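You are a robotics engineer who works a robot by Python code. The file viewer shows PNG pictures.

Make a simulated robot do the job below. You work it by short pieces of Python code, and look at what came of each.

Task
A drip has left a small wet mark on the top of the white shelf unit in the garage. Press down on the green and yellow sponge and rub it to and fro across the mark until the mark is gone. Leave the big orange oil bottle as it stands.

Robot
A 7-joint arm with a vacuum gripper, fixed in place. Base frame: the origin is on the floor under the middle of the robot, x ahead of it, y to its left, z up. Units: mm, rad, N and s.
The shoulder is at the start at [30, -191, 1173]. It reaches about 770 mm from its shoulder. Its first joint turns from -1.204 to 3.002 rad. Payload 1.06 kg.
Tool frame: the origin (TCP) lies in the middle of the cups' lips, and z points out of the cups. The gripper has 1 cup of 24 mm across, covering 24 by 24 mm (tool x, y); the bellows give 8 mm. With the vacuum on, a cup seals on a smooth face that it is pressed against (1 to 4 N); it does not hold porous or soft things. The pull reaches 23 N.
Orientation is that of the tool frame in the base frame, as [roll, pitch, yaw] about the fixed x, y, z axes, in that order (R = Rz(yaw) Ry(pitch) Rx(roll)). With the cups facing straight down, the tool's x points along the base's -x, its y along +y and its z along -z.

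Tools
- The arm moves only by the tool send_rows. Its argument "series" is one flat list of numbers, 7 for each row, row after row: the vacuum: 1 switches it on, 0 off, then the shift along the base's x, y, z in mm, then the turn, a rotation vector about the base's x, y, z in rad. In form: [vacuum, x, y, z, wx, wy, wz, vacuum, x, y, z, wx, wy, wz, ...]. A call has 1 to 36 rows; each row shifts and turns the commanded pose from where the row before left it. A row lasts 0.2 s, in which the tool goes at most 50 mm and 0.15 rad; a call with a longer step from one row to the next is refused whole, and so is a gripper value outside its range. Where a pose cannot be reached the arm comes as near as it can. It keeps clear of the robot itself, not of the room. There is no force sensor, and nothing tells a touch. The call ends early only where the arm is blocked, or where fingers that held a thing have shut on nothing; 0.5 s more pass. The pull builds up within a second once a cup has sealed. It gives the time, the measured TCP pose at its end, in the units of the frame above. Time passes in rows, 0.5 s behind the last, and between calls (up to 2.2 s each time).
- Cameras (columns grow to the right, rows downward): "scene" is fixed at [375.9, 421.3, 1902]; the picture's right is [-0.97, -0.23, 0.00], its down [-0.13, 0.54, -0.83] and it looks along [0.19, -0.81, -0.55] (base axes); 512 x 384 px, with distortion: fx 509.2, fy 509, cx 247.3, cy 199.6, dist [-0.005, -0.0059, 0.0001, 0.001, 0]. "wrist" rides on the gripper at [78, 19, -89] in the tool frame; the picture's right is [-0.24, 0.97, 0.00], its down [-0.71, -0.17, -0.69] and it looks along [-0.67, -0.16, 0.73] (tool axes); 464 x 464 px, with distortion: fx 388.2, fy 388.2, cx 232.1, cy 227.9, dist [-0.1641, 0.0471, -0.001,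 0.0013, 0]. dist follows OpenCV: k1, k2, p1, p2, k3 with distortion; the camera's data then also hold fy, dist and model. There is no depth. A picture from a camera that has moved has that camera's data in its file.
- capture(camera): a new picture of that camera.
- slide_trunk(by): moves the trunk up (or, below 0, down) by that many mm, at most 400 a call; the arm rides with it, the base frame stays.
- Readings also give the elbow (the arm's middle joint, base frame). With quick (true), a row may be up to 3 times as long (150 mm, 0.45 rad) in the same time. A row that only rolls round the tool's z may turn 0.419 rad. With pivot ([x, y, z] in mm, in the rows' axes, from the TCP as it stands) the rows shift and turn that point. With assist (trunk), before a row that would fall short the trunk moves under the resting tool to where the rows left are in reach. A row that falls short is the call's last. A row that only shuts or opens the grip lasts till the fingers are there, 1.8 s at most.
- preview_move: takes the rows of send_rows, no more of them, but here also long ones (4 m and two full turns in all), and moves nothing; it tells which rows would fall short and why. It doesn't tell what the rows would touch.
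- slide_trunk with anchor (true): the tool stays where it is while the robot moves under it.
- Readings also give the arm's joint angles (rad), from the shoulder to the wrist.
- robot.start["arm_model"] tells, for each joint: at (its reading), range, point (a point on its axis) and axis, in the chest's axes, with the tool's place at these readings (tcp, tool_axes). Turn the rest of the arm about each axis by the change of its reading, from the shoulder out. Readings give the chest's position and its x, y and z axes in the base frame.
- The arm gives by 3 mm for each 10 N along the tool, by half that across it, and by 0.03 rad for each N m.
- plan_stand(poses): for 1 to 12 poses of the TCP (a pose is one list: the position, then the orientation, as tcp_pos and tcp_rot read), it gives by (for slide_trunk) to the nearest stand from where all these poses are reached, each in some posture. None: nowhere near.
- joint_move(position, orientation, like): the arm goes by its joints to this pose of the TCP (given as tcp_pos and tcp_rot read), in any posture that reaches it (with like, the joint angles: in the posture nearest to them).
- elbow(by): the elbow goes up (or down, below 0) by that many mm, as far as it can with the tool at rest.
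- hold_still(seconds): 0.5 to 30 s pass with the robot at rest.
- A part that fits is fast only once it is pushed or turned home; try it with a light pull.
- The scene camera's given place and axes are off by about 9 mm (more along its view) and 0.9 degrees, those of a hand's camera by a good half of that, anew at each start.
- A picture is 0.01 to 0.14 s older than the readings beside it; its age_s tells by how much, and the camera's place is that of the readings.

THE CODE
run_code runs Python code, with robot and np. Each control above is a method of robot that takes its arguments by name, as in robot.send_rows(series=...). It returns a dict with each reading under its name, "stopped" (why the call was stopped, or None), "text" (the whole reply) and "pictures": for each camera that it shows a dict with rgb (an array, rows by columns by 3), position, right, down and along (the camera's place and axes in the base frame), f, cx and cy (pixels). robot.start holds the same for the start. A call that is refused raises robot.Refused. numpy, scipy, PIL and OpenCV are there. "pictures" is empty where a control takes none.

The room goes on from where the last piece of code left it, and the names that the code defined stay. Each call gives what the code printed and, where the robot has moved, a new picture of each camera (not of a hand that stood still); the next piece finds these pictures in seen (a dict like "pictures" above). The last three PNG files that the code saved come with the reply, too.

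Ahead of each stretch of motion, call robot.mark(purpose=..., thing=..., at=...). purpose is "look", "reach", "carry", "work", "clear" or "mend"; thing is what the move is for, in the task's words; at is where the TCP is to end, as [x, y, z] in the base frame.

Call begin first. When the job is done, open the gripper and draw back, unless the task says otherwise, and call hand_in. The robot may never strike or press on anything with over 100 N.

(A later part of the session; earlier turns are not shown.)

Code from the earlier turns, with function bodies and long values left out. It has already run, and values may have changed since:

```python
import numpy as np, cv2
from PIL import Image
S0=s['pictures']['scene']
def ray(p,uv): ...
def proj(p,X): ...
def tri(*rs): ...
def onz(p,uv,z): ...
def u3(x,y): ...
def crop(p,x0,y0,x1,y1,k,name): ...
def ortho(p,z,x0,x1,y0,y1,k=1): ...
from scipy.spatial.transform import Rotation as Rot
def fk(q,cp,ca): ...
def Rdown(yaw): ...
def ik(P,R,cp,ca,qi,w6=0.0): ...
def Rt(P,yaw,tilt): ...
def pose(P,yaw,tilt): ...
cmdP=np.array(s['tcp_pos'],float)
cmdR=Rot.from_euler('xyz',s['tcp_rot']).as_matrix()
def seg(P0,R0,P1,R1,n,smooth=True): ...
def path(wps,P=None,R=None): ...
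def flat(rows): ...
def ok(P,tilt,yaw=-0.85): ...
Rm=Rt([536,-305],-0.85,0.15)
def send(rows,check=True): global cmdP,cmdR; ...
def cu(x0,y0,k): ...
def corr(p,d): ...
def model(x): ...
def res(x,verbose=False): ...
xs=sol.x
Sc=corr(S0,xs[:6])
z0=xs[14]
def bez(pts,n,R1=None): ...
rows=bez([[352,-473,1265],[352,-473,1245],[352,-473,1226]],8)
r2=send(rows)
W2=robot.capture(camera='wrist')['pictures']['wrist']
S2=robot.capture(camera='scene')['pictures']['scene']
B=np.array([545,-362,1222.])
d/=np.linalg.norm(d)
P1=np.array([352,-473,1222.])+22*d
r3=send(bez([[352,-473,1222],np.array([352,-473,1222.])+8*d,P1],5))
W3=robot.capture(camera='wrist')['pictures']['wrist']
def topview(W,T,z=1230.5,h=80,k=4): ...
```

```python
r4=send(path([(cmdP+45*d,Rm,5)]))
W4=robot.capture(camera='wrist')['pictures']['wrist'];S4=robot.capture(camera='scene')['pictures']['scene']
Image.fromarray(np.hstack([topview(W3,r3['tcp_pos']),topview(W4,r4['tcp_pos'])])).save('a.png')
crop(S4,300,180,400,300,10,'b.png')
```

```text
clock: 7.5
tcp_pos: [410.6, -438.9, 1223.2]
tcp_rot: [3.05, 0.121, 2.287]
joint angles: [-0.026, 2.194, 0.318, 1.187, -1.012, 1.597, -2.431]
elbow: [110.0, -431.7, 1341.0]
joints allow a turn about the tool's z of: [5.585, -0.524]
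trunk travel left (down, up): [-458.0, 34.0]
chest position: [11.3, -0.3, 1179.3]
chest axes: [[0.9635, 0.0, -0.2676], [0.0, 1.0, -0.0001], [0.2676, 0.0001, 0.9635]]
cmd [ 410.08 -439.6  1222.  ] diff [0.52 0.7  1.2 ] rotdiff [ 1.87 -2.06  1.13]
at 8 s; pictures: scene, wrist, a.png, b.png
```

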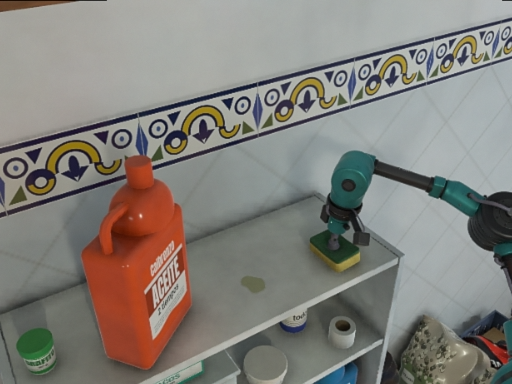

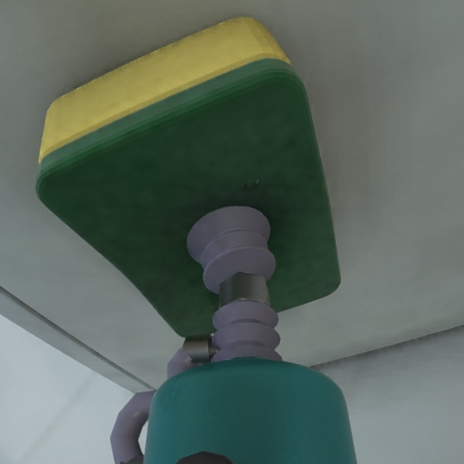

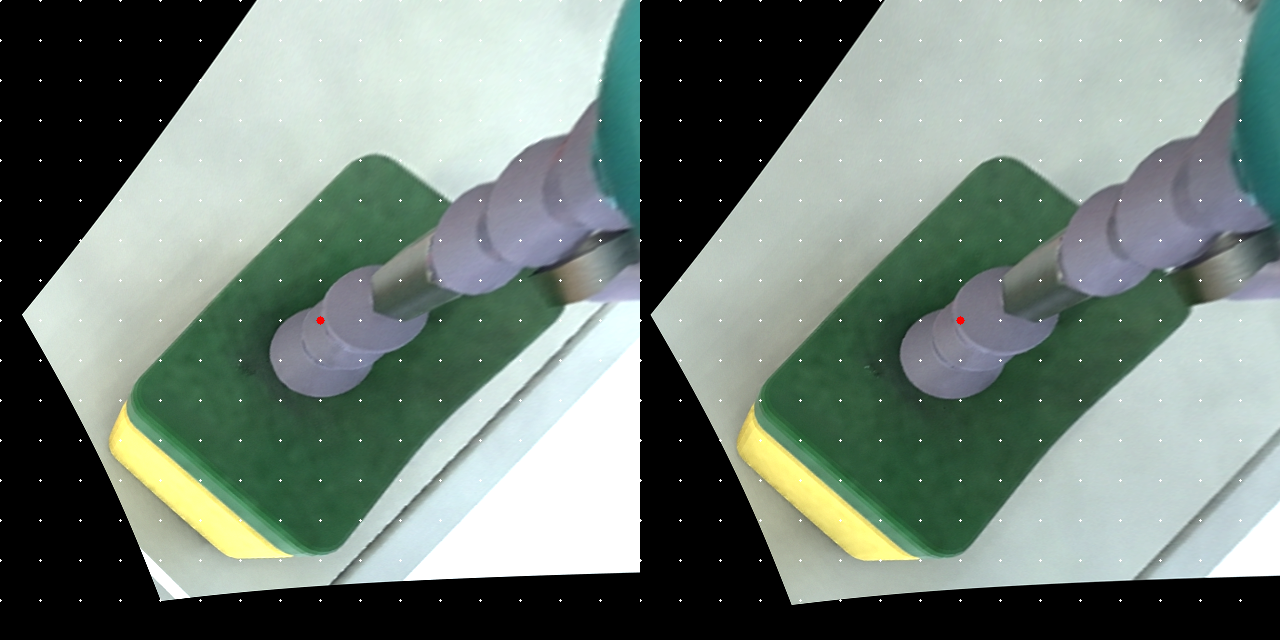

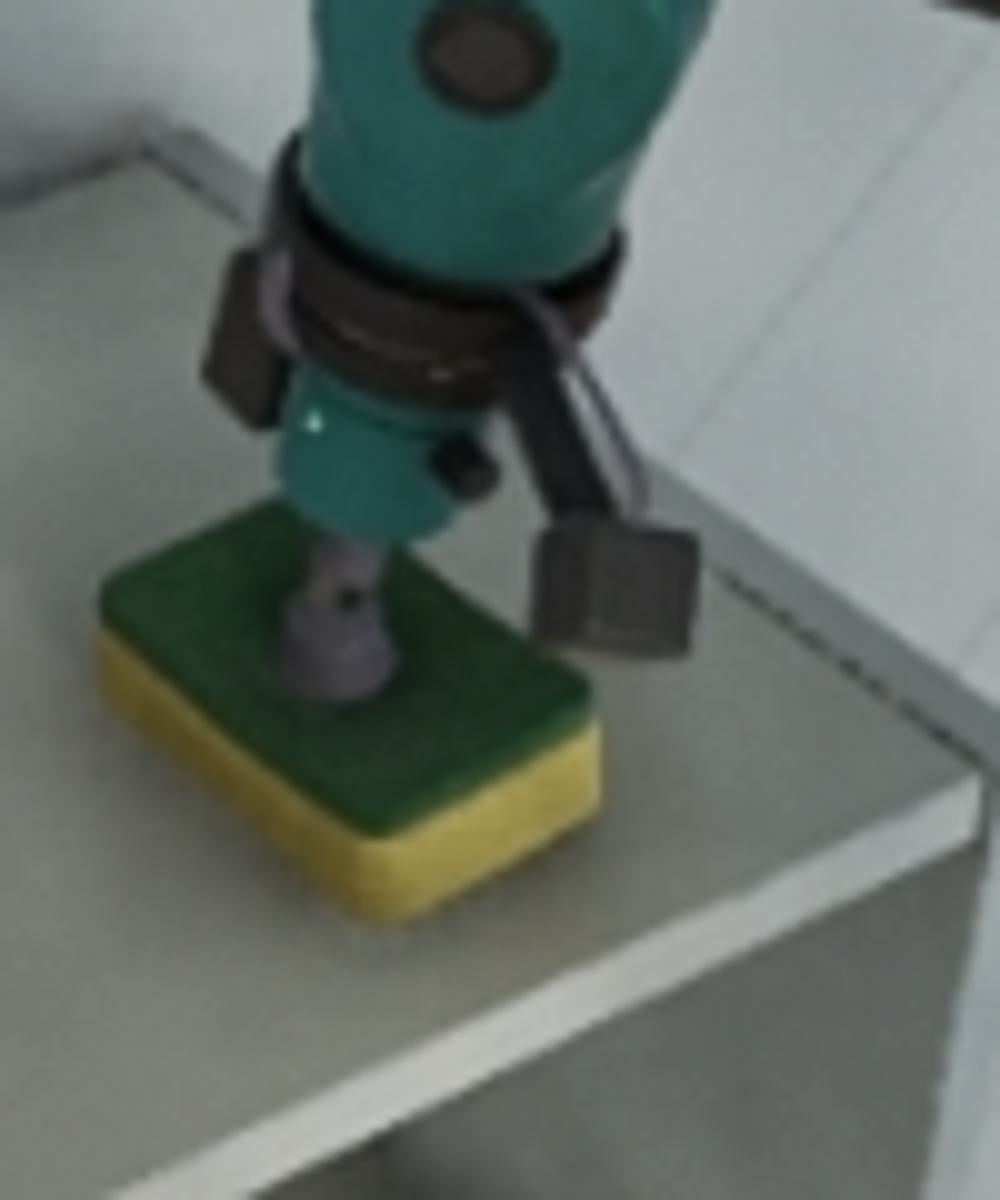

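```python
for tilt in (0.18,0.2,0.22,0.25):
    R2=Rt([549,-318],-0.85,tilt)
    for A,B in (([546,-272,1219.5],[553,-380,1219.5]),([550,-268,1219.5],[557,-400,1219.5])):
        rows=path([(B,R2,8),(A,R2,5),(B,R2,5),(A,R2,5),(B,R2,5)])
        print(tilt,A,robot.preview_move(series=flat(rows))['text'])
```

```text
0.18 [546, -272, 1219.5] every row is in reach
0.18 [550, -268, 1219.5] would fall short: row 18, 23 (row 18: joint 2 at its end (1 is at the shoulder); short by 13.0 mm and 0.0 rad; another posture of the arm reaches the last pose; with assist the robot looks for a place from which the rows are in reach)
0.2 [546, -272, 1219.5] every row is in reach
0.2 [550, -268, 1219.5] every row is in reach
0.22 [546, -272, 1219.5] every row is in reach
0.22 [550, -268, 1219.5] every row is in reach
0.25 [546, -272, 1219.5] every row is in reach
0.25 [550, -268, 1219.5] every row is in reach
at 8 s; pictures: scene, wrist
```

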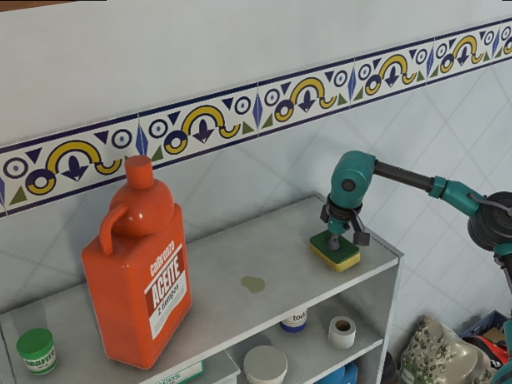

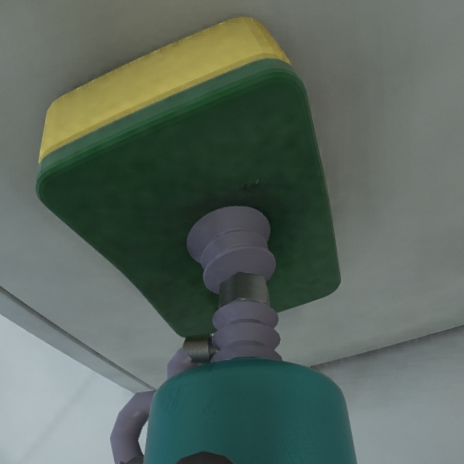

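```python
R2=Rt([549,-318],-0.85,0.21)
A=np.array([550,-272,1220.]);B=np.array([557,-385,1220.])
robot.mark(purpose='carry',thing='green and yellow sponge',at=list(B))
r5=send(path([(B,R2,9)]))
W5=robot.capture(camera='wrist')['pictures']['wrist'];S5=robot.capture(camera='scene')['pictures']['scene']
Image.fromarray(np.hstack([topview(W5,r5['tcp_pos']),topview(W5,r5['tcp_pos'],1199.5)])).save('a.png')
crop(S5,190,200,320,320,8,'b.png')
```

```text
clock: 10.0
tcp_pos: [555.9, -387.1, 1221.3]
tcp_rot: [3.021, 0.172, 2.282]
joint angles: [-0.677, 2.564, 0.71, 0.436, -0.92, 1.635, -2.571]
elbow: [255.4, -340.1, 1311.4]
joints allow a turn about the tool's z of: [5.411, -0.349]
trunk travel left (down, up): [-458.0, 34.0]
chest position: [11.3, -0.3, 1179.2]
chest axes: [[0.9634, 0.0, -0.2679], [0.0, 1.0, -0.0001], [0.2679, 0.0001, 0.9634]]
cmd [ 557. -385. 1220.] diff [-1.1 -2.1  1.3] rotdiff [-1.09  0.56  0.69]
at 10 s; pictures: scene, wrist, a.png, b.png
```

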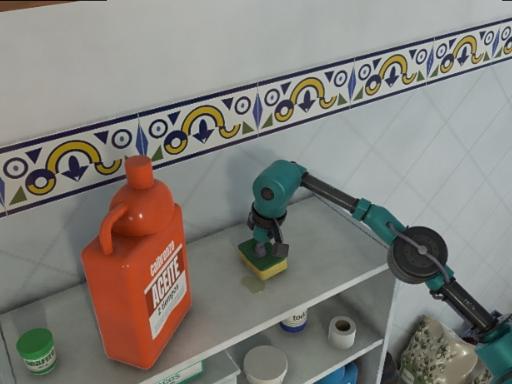

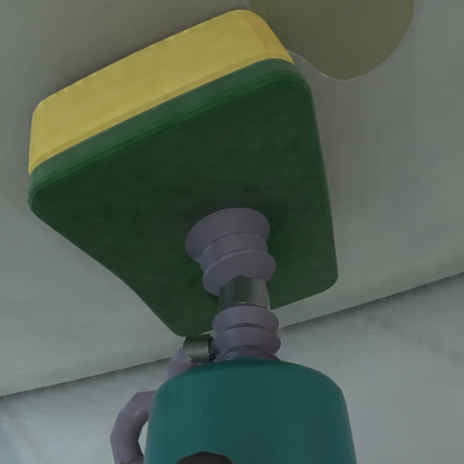

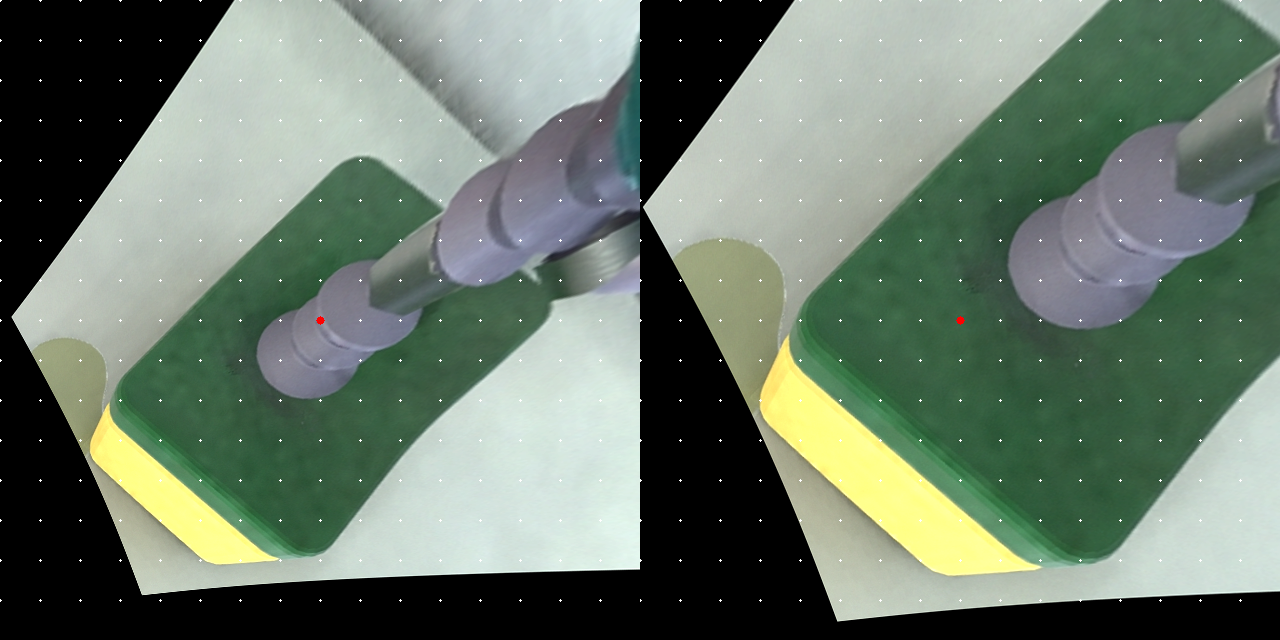

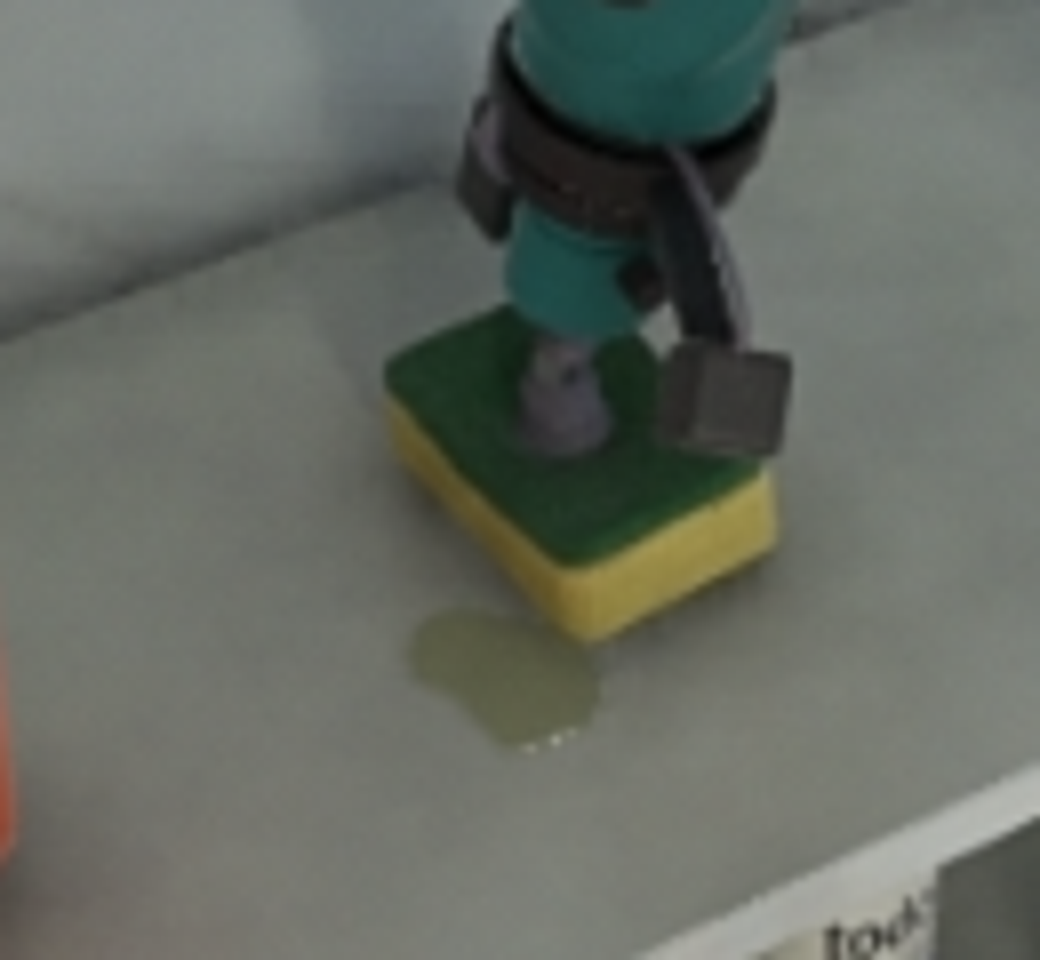

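```python
robot.mark(purpose='work',thing='rub the sponge to and fro across the wet mark',at=list(B))
r6=send(path([(A,R2,6),(B,R2,6),(A,R2,6),(B,R2,6)]))
W6=robot.capture(camera='wrist')['pictures']['wrist'];S6=robot.capture(camera='scene')['pictures']['scene']
Image.fromarray(np.hstack([topview(W6,r6['tcp_pos']),topview(W6,r6['tcp_pos'],1199.5)])).save('a.png')
crop(S6,190,200,320,320,8,'b.png')
```

```text
clock: 15.2
tcp_pos: [556.1, -384.1, 1221.0]
tcp_rot: [3.019, 0.174, 2.281]
joint angles: [-0.737, 2.534, 1.007, 0.428, -1.182, 1.686, -2.538]
elbow: [255.8, -345.8, 1297.3]
joints allow a turn about the tool's z of: [5.411, -0.349]
trunk travel left (down, up): [-458.0, 34.0]
chest position: [10.0, -0.4, 1180.1]
chest axes: [[0.9638, -0.0002, -0.2667], [0.0, 1.0, -0.0005], [0.2667, 0.0005, 0.9638]]
cmd [ 557. -385. 1220.] diff [-0.9  0.9  1. ] rotdiff [-1.32 -2.24  0.03]
at 15 s; pictures: scene, wrist, a.png, b.png
```

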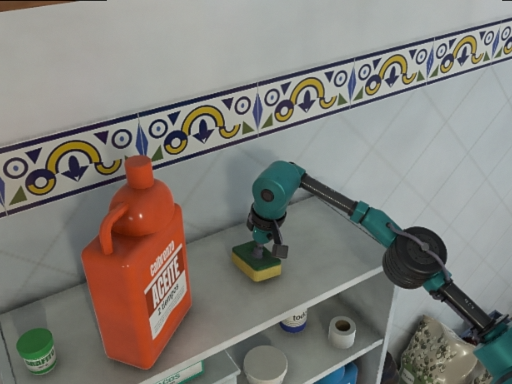

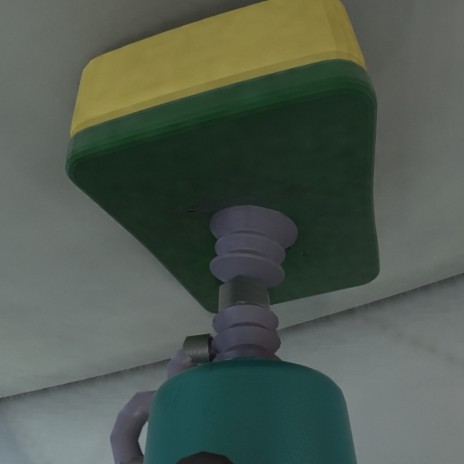

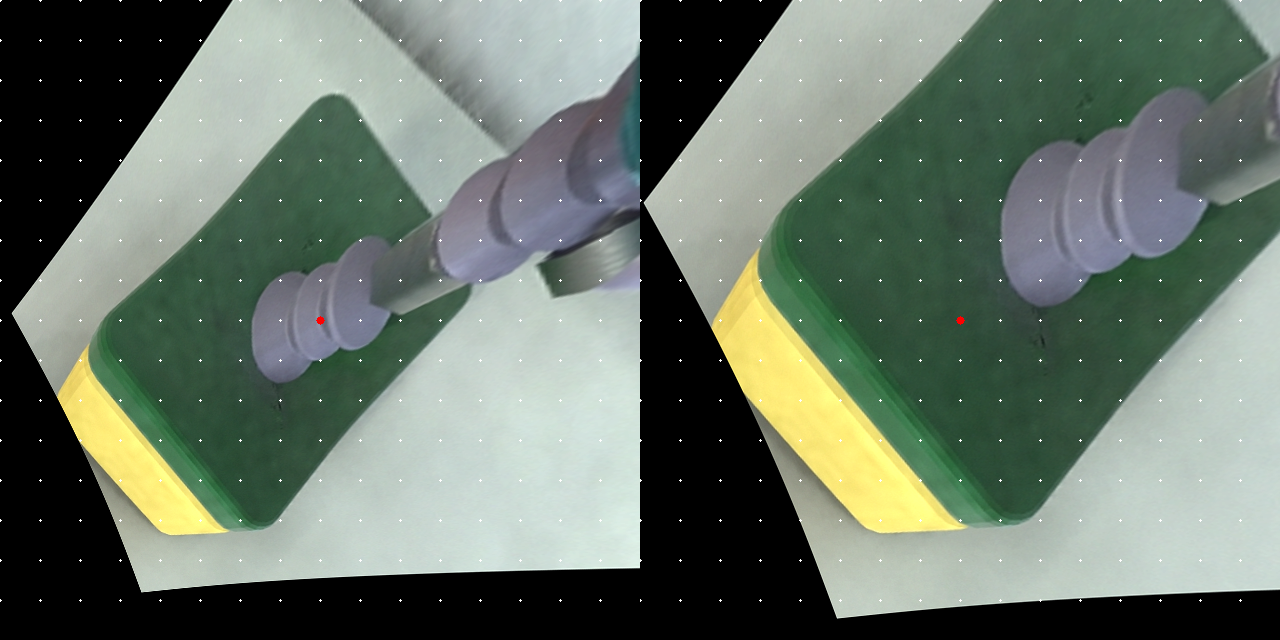

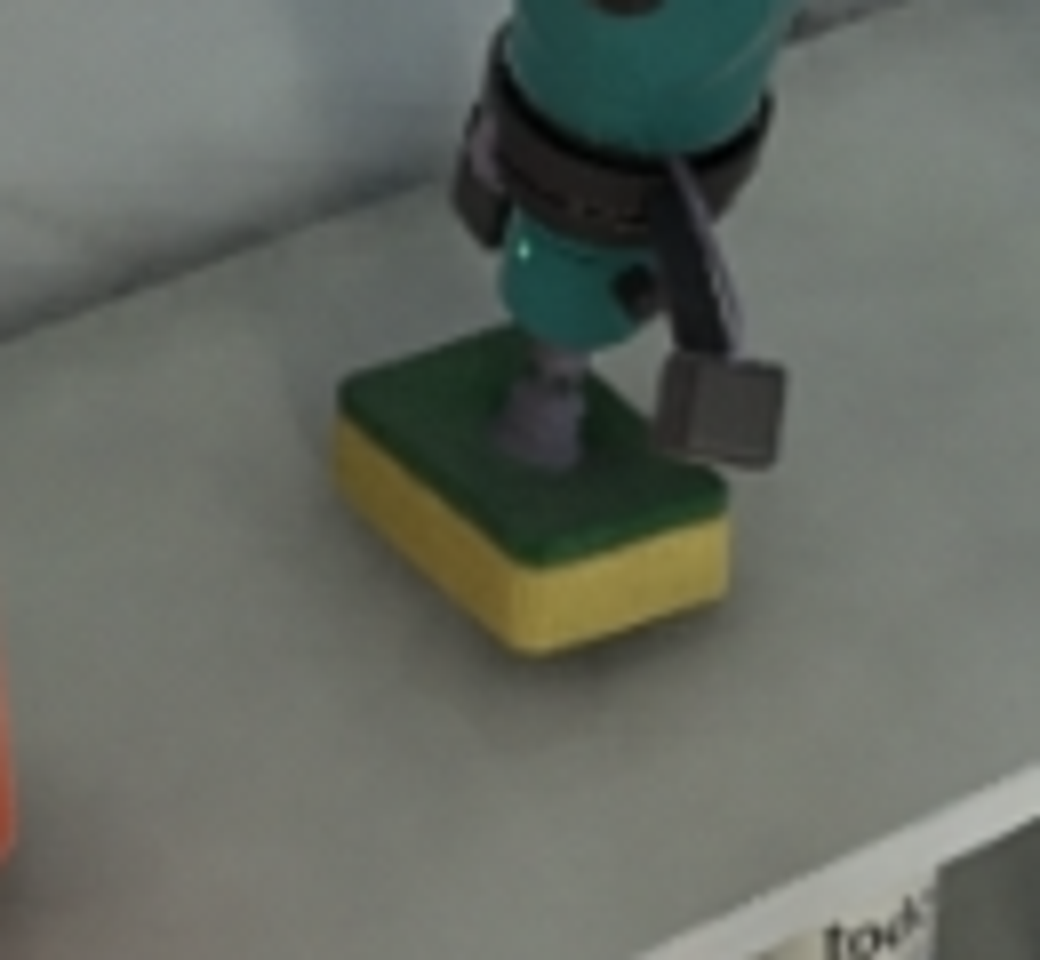

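```python
def avg(cam,n=10): return np.mean([robot.capture(camera=cam)['pictures'][cam]['rgb'].astype(float) for _ in range(n)],0)
def enh(im,box=(225,260,285,310),k=10,g=6):
    x0,y0,x1,y1=box;c=im[y0:y1,x0:x1].astype(float);m=np.median(c.reshape(-1,3),0)
    a=np.clip((c-m)*g+128,0,255)
    yb=(c[...,0]+c[...,1])/2-c[...,2];yb=np.clip((yb-np.median(yb))*20+100,0,255)
    return cv2.resize(np.hstack([a,np.dstack([yb]*3)]).astype(np.uint8),None,fx=k,fy=k,interpolation=cv2.INTER_CUBIC)
a6=avg('scene')
Image.fromarray(np.vstack([enh(S5['rgb']),enh(a6)])).save('a.png')
```

```text
at 15 s; pictures: a.png
```

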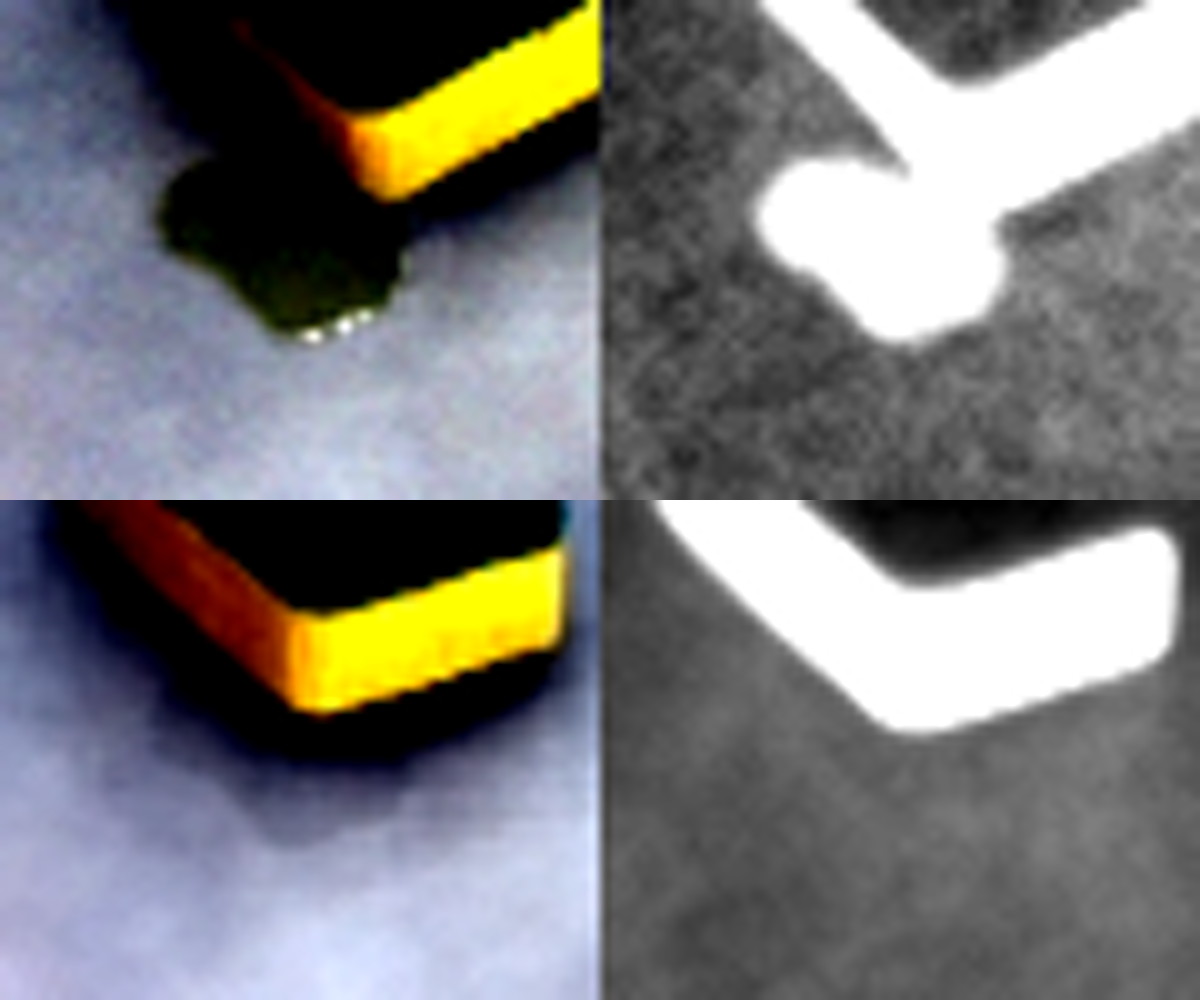

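```python
A2=np.array([549,-265,1219.5]);B2=np.array([554,-372,1219.5]);E=np.array([546,-412,1221.])
rows=path([(A2,R2,6),(B2,R2,6),(A2,R2,6),(E,R2,8)])
robot.mark(purpose='work',thing='rub the sponge to and fro across the wet mark',at=list(E))
r7=send(rows)
a7=avg('scene');W7=robot.capture(camera='wrist')['pictures']['wrist']
Image.fromarray(np.vstack([enh(a6),enh(a7)])).save('a.png')
crop({'rgb':a7.astype(np.uint8)},190,200,320,320,8,'b.png')
Image.fromarray(np.hstack([topview(W7,r7['tcp_pos']),topview(W7,r7['tcp_pos'],1199.5)])).save('c.png')
```

```text
clock: 20.8
tcp_pos: [544.6, -410.7, 1222.7]
tcp_rot: [3.019, 0.174, 2.281]
joint angles: [-0.742, 2.482, 1.1, 0.415, -1.281, 1.712, -2.588]
elbow: [253.2, -355.7, 1298.9]
joints allow a turn about the tool's z of: [5.585, -0.349]
trunk travel left (down, up): [-458.0, 34.0]
chest position: [10.0, -0.5, 1180.1]
chest axes: [[0.9638, -0.0001, -0.2666], [0.0, 1.0, -0.0005], [0.2666, 0.0005, 0.9638]]
cmd [ 546. -412. 1221.] diff [-1.4  1.3  1.7] rotdiff [-1.32 -2.24  0.03]
at 21 s; pictures: scene, wrist, a.png, b.png, c.png
```

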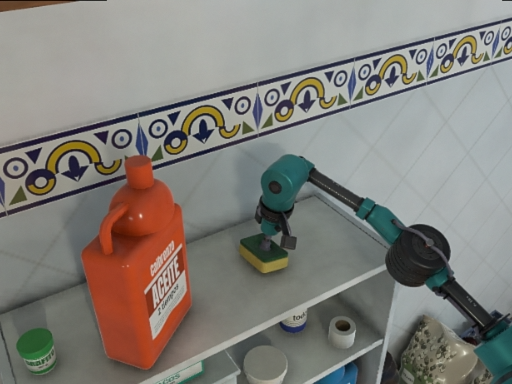

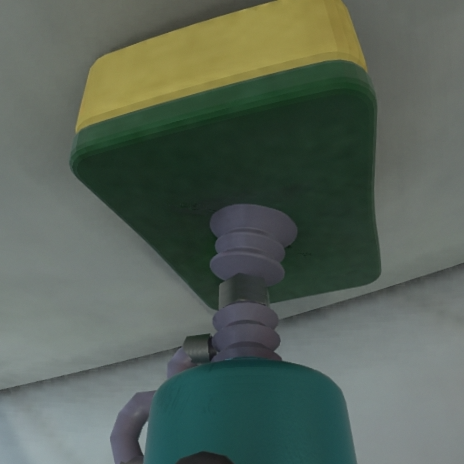

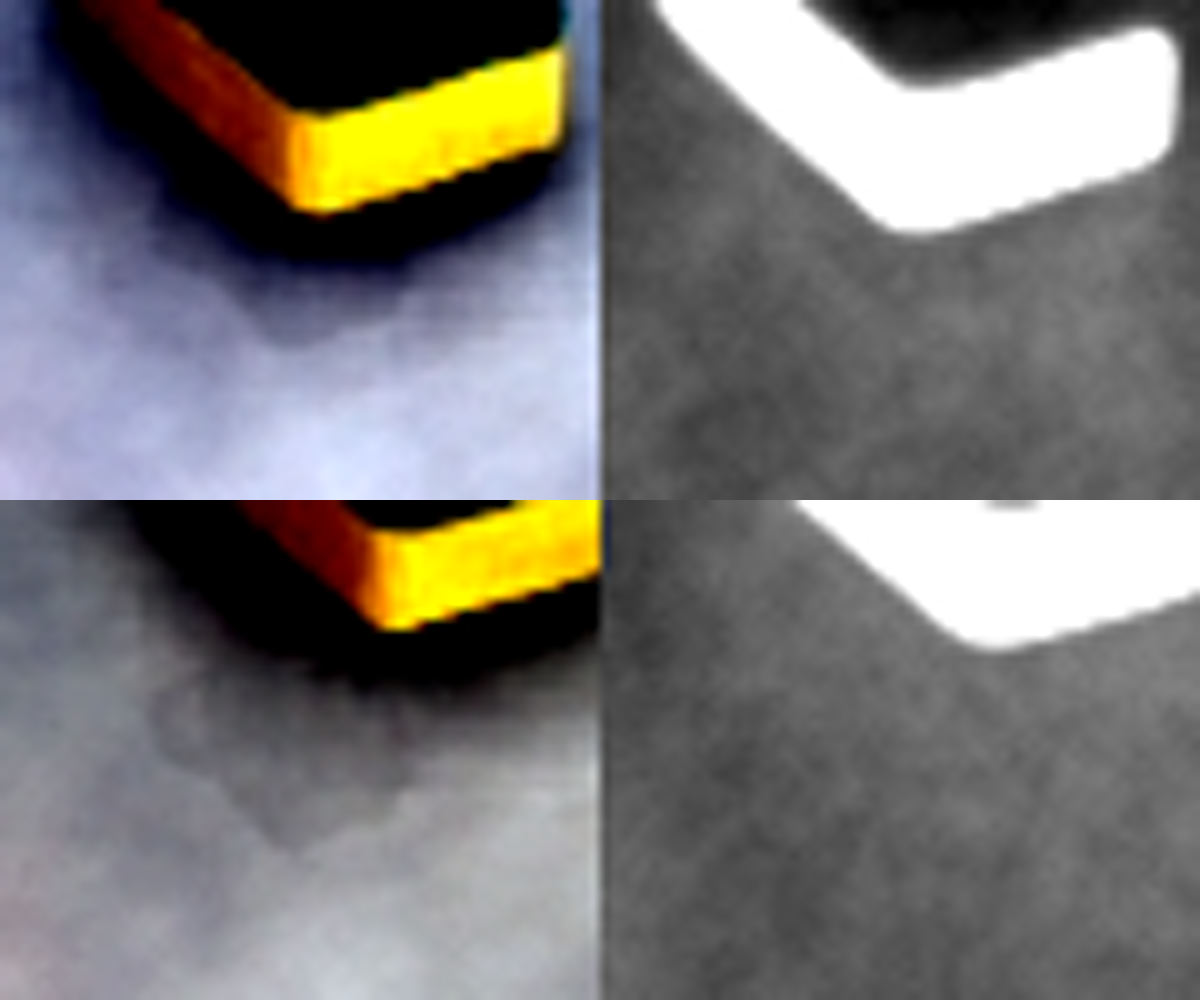

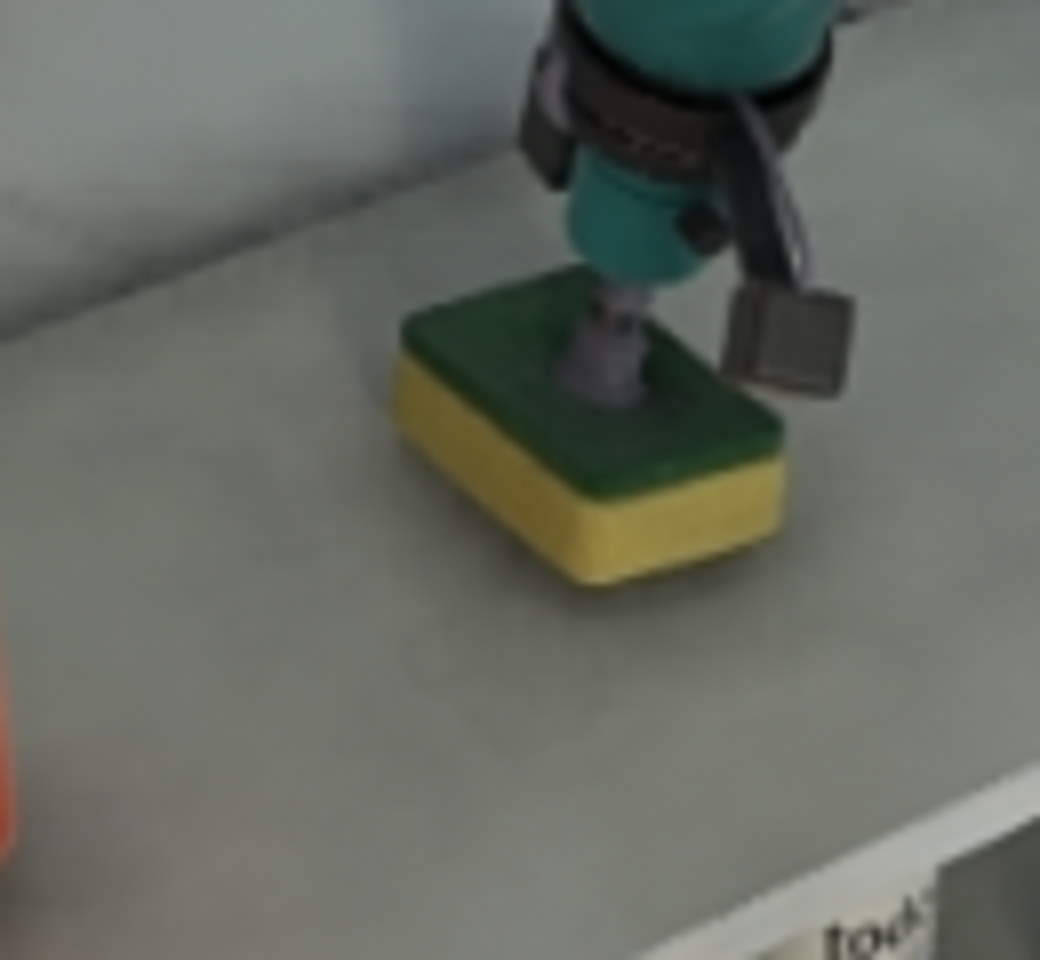

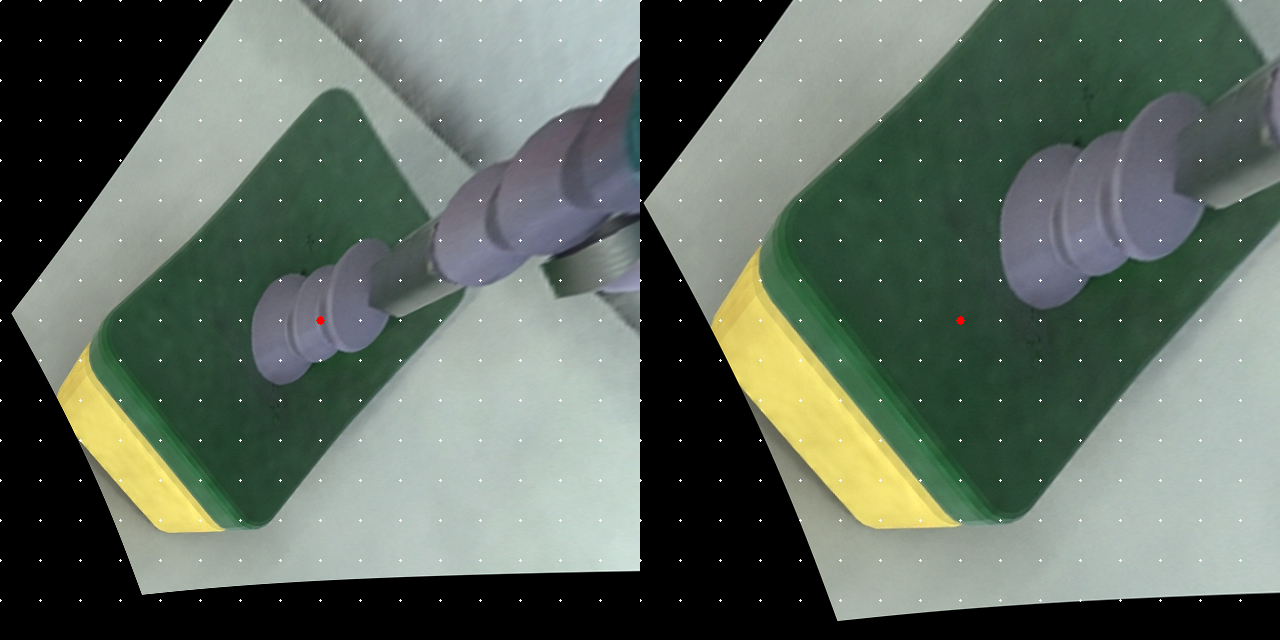

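```python
c0=S0['rgb'].astype(float);yb=(c0[...,0]+c0[...,1])/2-c0[...,2]
mask=np.zeros(yb.shape,np.uint8);mask[270:300,235:272]=cv2.GaussianBlur(yb,(0,0),0.7)[270:300,235:272]>19
ms=cv2.GaussianBlur(mask.astype(float),(0,0),0.7)
ring=(cv2.dilate(mask,np.ones((9,9)))>0)&~(cv2.erode(mask,np.ones((9,9)))>0);ring[:287]=False
def step(im):
    yy,xx=np.nonzero(ring);x=(xx-253)/10;y=(yy-290)/10
    Am=np.stack([ms[ring]]+[x**i*y**j for i in range(4) for j in range(4-i)],1)
    return np.linalg.lstsq(Am,im[ring].astype(float),rcond=None)[0][0]
print(mask.sum(),step(c0),step(a6),step(a7))
robot.hold_still(seconds=10)
a8=avg('scene');print(step(a8))
Image.fromarray(np.vstack([enh(a7),enh(a8)])).save('a.png')
```

```text
220 [ -8.88  -9.52 -17.22] [-0.02  0.17  0.64] [0.81 0.78 1.12]
[0.47 0.49 0.32]
at 31 s; pictures: scene, wrist, a.png
```

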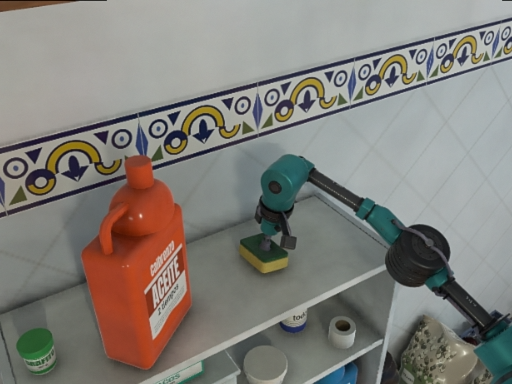

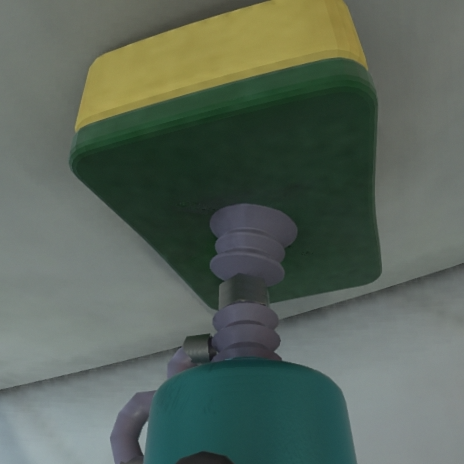

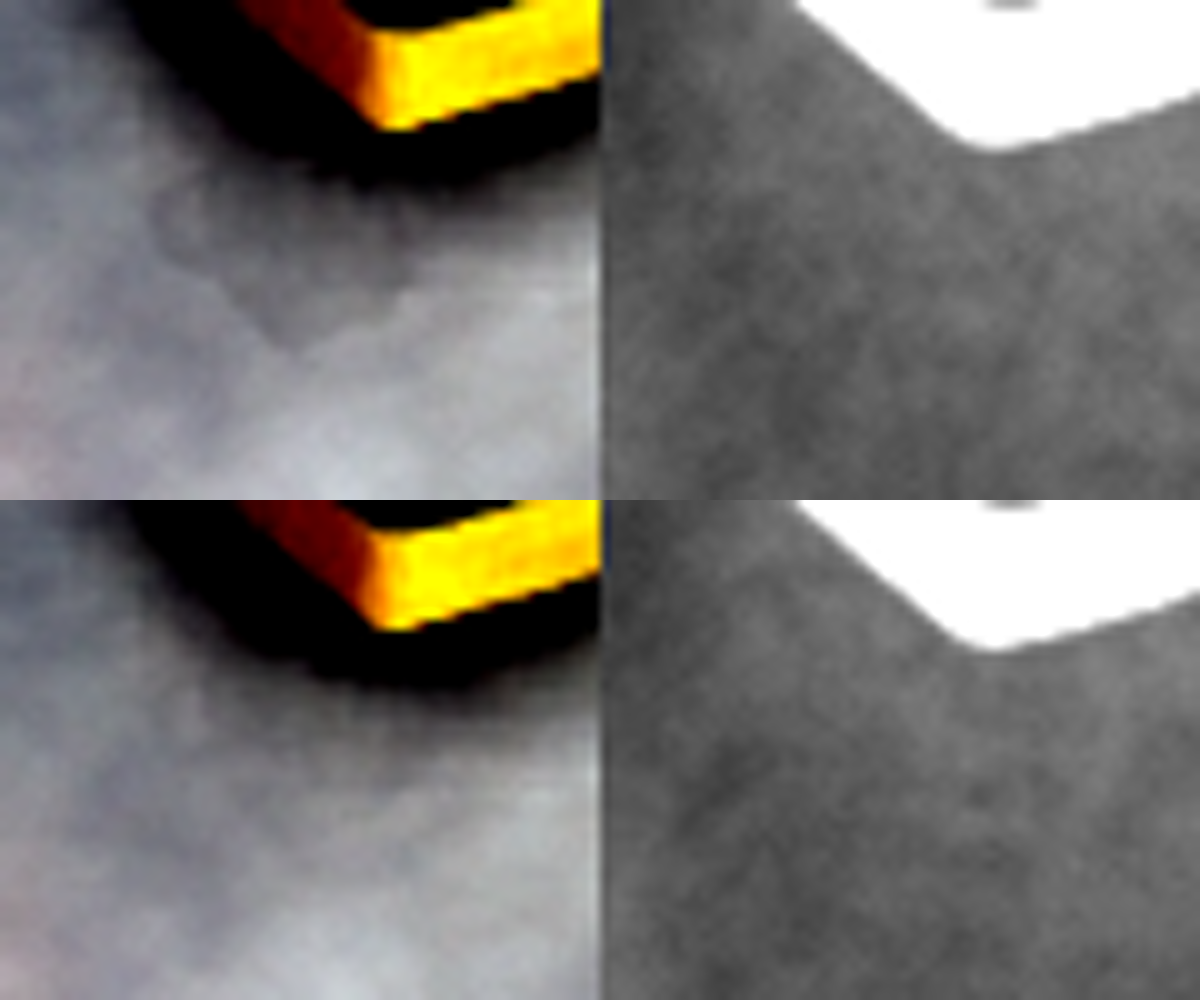

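```python
H=np.array([353,-476,1222.5])
robot.mark(purpose='carry',thing='green and yellow sponge',at=list(H))
r9=send(path([(H,Rm,11)]))
a9=avg('scene');W9=robot.capture(camera='wrist')['pictures']['wrist']
Image.fromarray(np.vstack([enh(c0,(215,250,295,310),8),enh(a9,(215,250,295,310),8)])).save('a.png')
```

```text
clock: 33.4
tcp_pos: [354.1, -476.7, 1222.9]
tcp_rot: [3.051, 0.123, 2.285]
joint angles: [-0.279, 1.817, 1.122, 1.265, -1.538, 2.007, -2.398]
elbow: [93.3, -479.6, 1250.4]
joints allow a turn about the tool's z of: [5.411, -0.524]
trunk travel left (down, up): [-458.0, 34.0]
chest position: [12.4, 0.2, 1177.5]
chest axes: [[0.9625, 0.0, -0.2713], [0.0, 1.0, -0.0001], [0.2713, 0.0, 0.9625]]
cmd [ 353.  -476.  1222.5] diff [ 1.1 -0.7  0.4] rotdiff [-0.29 -2.62 -0.99]
at 33 s; pictures: scene, wrist, a.png
```

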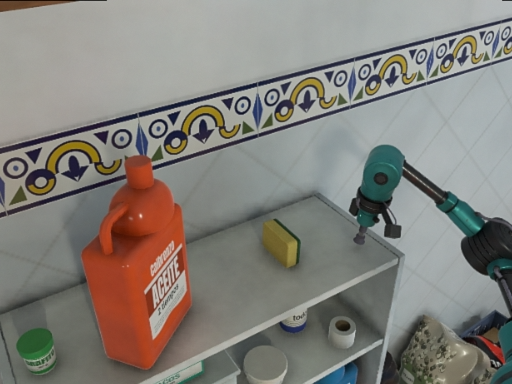

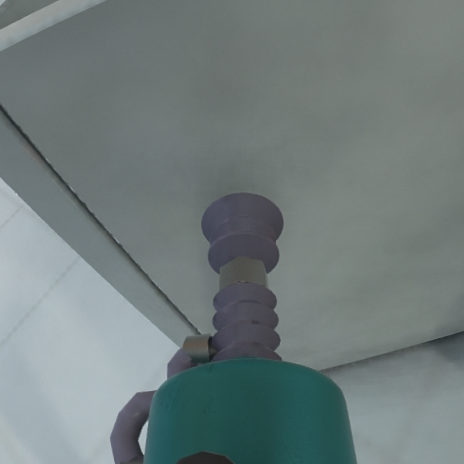

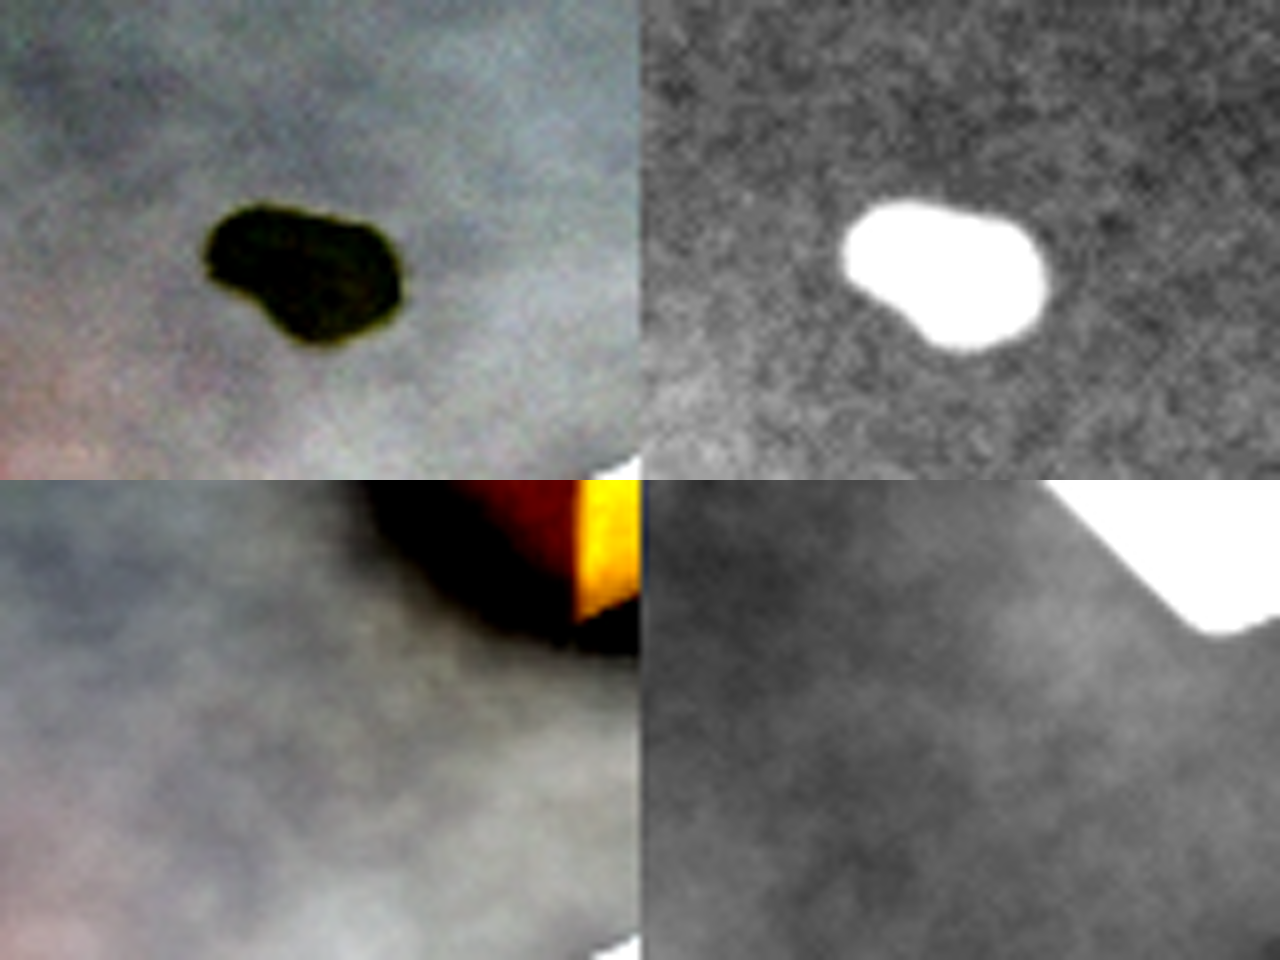

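```python
S9=dict(S0);S9['rgb']=a9.astype(np.uint8)
crop(S9,245,205,325,285,12,'a.png')
```

```text
at 33 s; pictures: a.png
```

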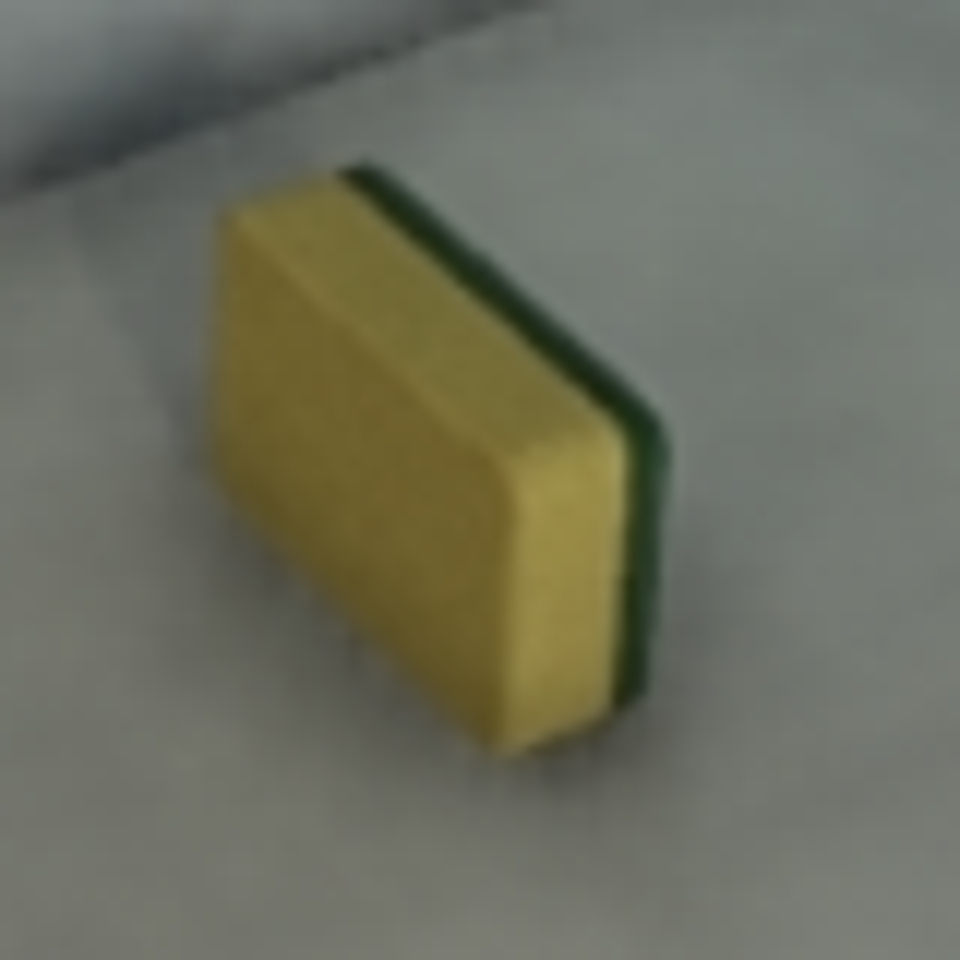

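```python
f=cu(245,205,12)
top=np.array([onz(Sc,f(*p),z0+63) for p in [(220,205),(368,152),(676,425),(518,470)]])
bot=np.array([onz(Sc,f(*p),z0) for p in [(208,485),(500,768),(645,712)]])
print(top,bot)
Cs=top.mean(0);bl=(top[0]+top[1]-top[2]-top[3]);bl/=np.linalg.norm(bl);nn=np.array([-bl[1],bl[0],0])
print(Cs,nn,np.linalg.norm(top[0]-top[3]),np.linalg.norm(top[0]-top[1]))
G=Cs-nn*15.7;G[2]=z0
pre=G-nn*(12+14)+[0,0,49];con=G-nn*12+[0,0,49];mid=G+nn*6+[0,0,56];end=G+nn*26+[0,0,58]
print(pre,con,end)
rows=path([(pre,Rm,7)])+path([(con,Rm,2),(mid,Rm,2),(end,Rm,2)],P=pre,R=Rm)
print(robot.preview_move(series=flat(rows))['text'])
```

```text
[[ 555.69 -442.5  1262.33]
 [ 533.29 -464.12 1262.33]
 [ 468.02 -398.48 1262.33]
 [ 491.79 -380.61 1262.33]] [[ 557.2  -441.89 1199.33]
 [ 492.09 -377.62 1199.33]
 [ 470.1  -397.68 1199.33]]
[ 512.2  -421.43 1262.33] [0.7  0.71 0.  ] 88.96568201393455 31.13333585961101
[ 482.9  -451.1  1248.33] [ 492.74 -441.14 1248.33] [ 519.43 -414.1  1257.33]
every row is in reach
at 33 s; pictures: scene, wrist
```

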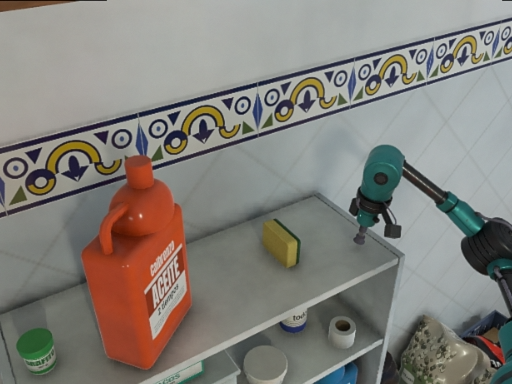

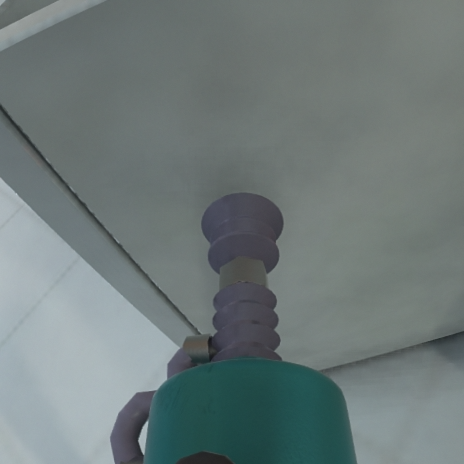

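```python
from scipy.interpolate import CubicSpline
def spline(pts,ts):
    cs=CubicSpline([0]+list(ts),np.vstack([cmdP]+list(pts)),bc_type='clamped')
    P=cs(np.arange(ts[-1]+1));return [[0]+list(d)+[0,0,0] for d in np.diff(P,axis=0)],P
rows,P=spline([pre-nn*6,con,mid,end],[6,8,11,14]);print(P)
robot.mark(purpose='mend',thing='green and yellow sponge',at=list(end))
r10=send(rows)
S10=robot.capture(camera='scene')['pictures']['scene'];W10=robot.capture(camera='wrist')['pictures']['wrist']
crop(S10,200,190,330,310,8,'b.png')
Image.fromarray(topview(W10,r10['tcp_pos'],h=120)).save('a.png')
```

```text
[[ 353.   -476.   1222.5 ]
 [ 360.29 -475.46 1224.22]
 [ 379.14 -473.82 1228.57]
 [ 404.96 -471.03 1234.36]
 [ 433.2  -467.06 1240.38]
 [ 459.3  -461.85 1245.44]
 [ 478.68 -455.37 1248.33]
 [ 488.5  -447.91 1248.54]
 [ 492.74 -441.14 1248.33]
 [ 496.2  -436.44 1249.92]
 [ 500.25 -432.73 1252.7 ]
 [ 505.38 -428.33 1255.33]
 [ 511.62 -422.27 1256.79]
 [ 517.09 -416.6  1257.28]
 [ 519.43 -414.1  1257.33]]
clock: 36.6
tcp_pos: [519.2, -412.5, 1257.6]
tcp_rot: [3.053, 0.121, 2.283]
joint angles: [-0.658, 2.522, 0.977, 0.33, -1.199, 1.841, -2.653]
elbow: [246.6, -346.7, 1315.0]
joints allow a turn about the tool's z of: [5.585, -0.349]
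trunk travel left (down, up): [-458.0, 34.0]
chest position: [12.2, -0.0, 1177.9]
chest axes: [[0.9629, 0.0, -0.27], [0.0, 1.0, 0.0001], [0.27, -0.0001, 0.9629]]
cmd [ 519.43 -414.1  1257.33] diff [-0.23  1.6   0.27] rotdiff [-0.08  0.19 -3.23]
at 37 s; pictures: scene, wrist, b.png, a.png
```

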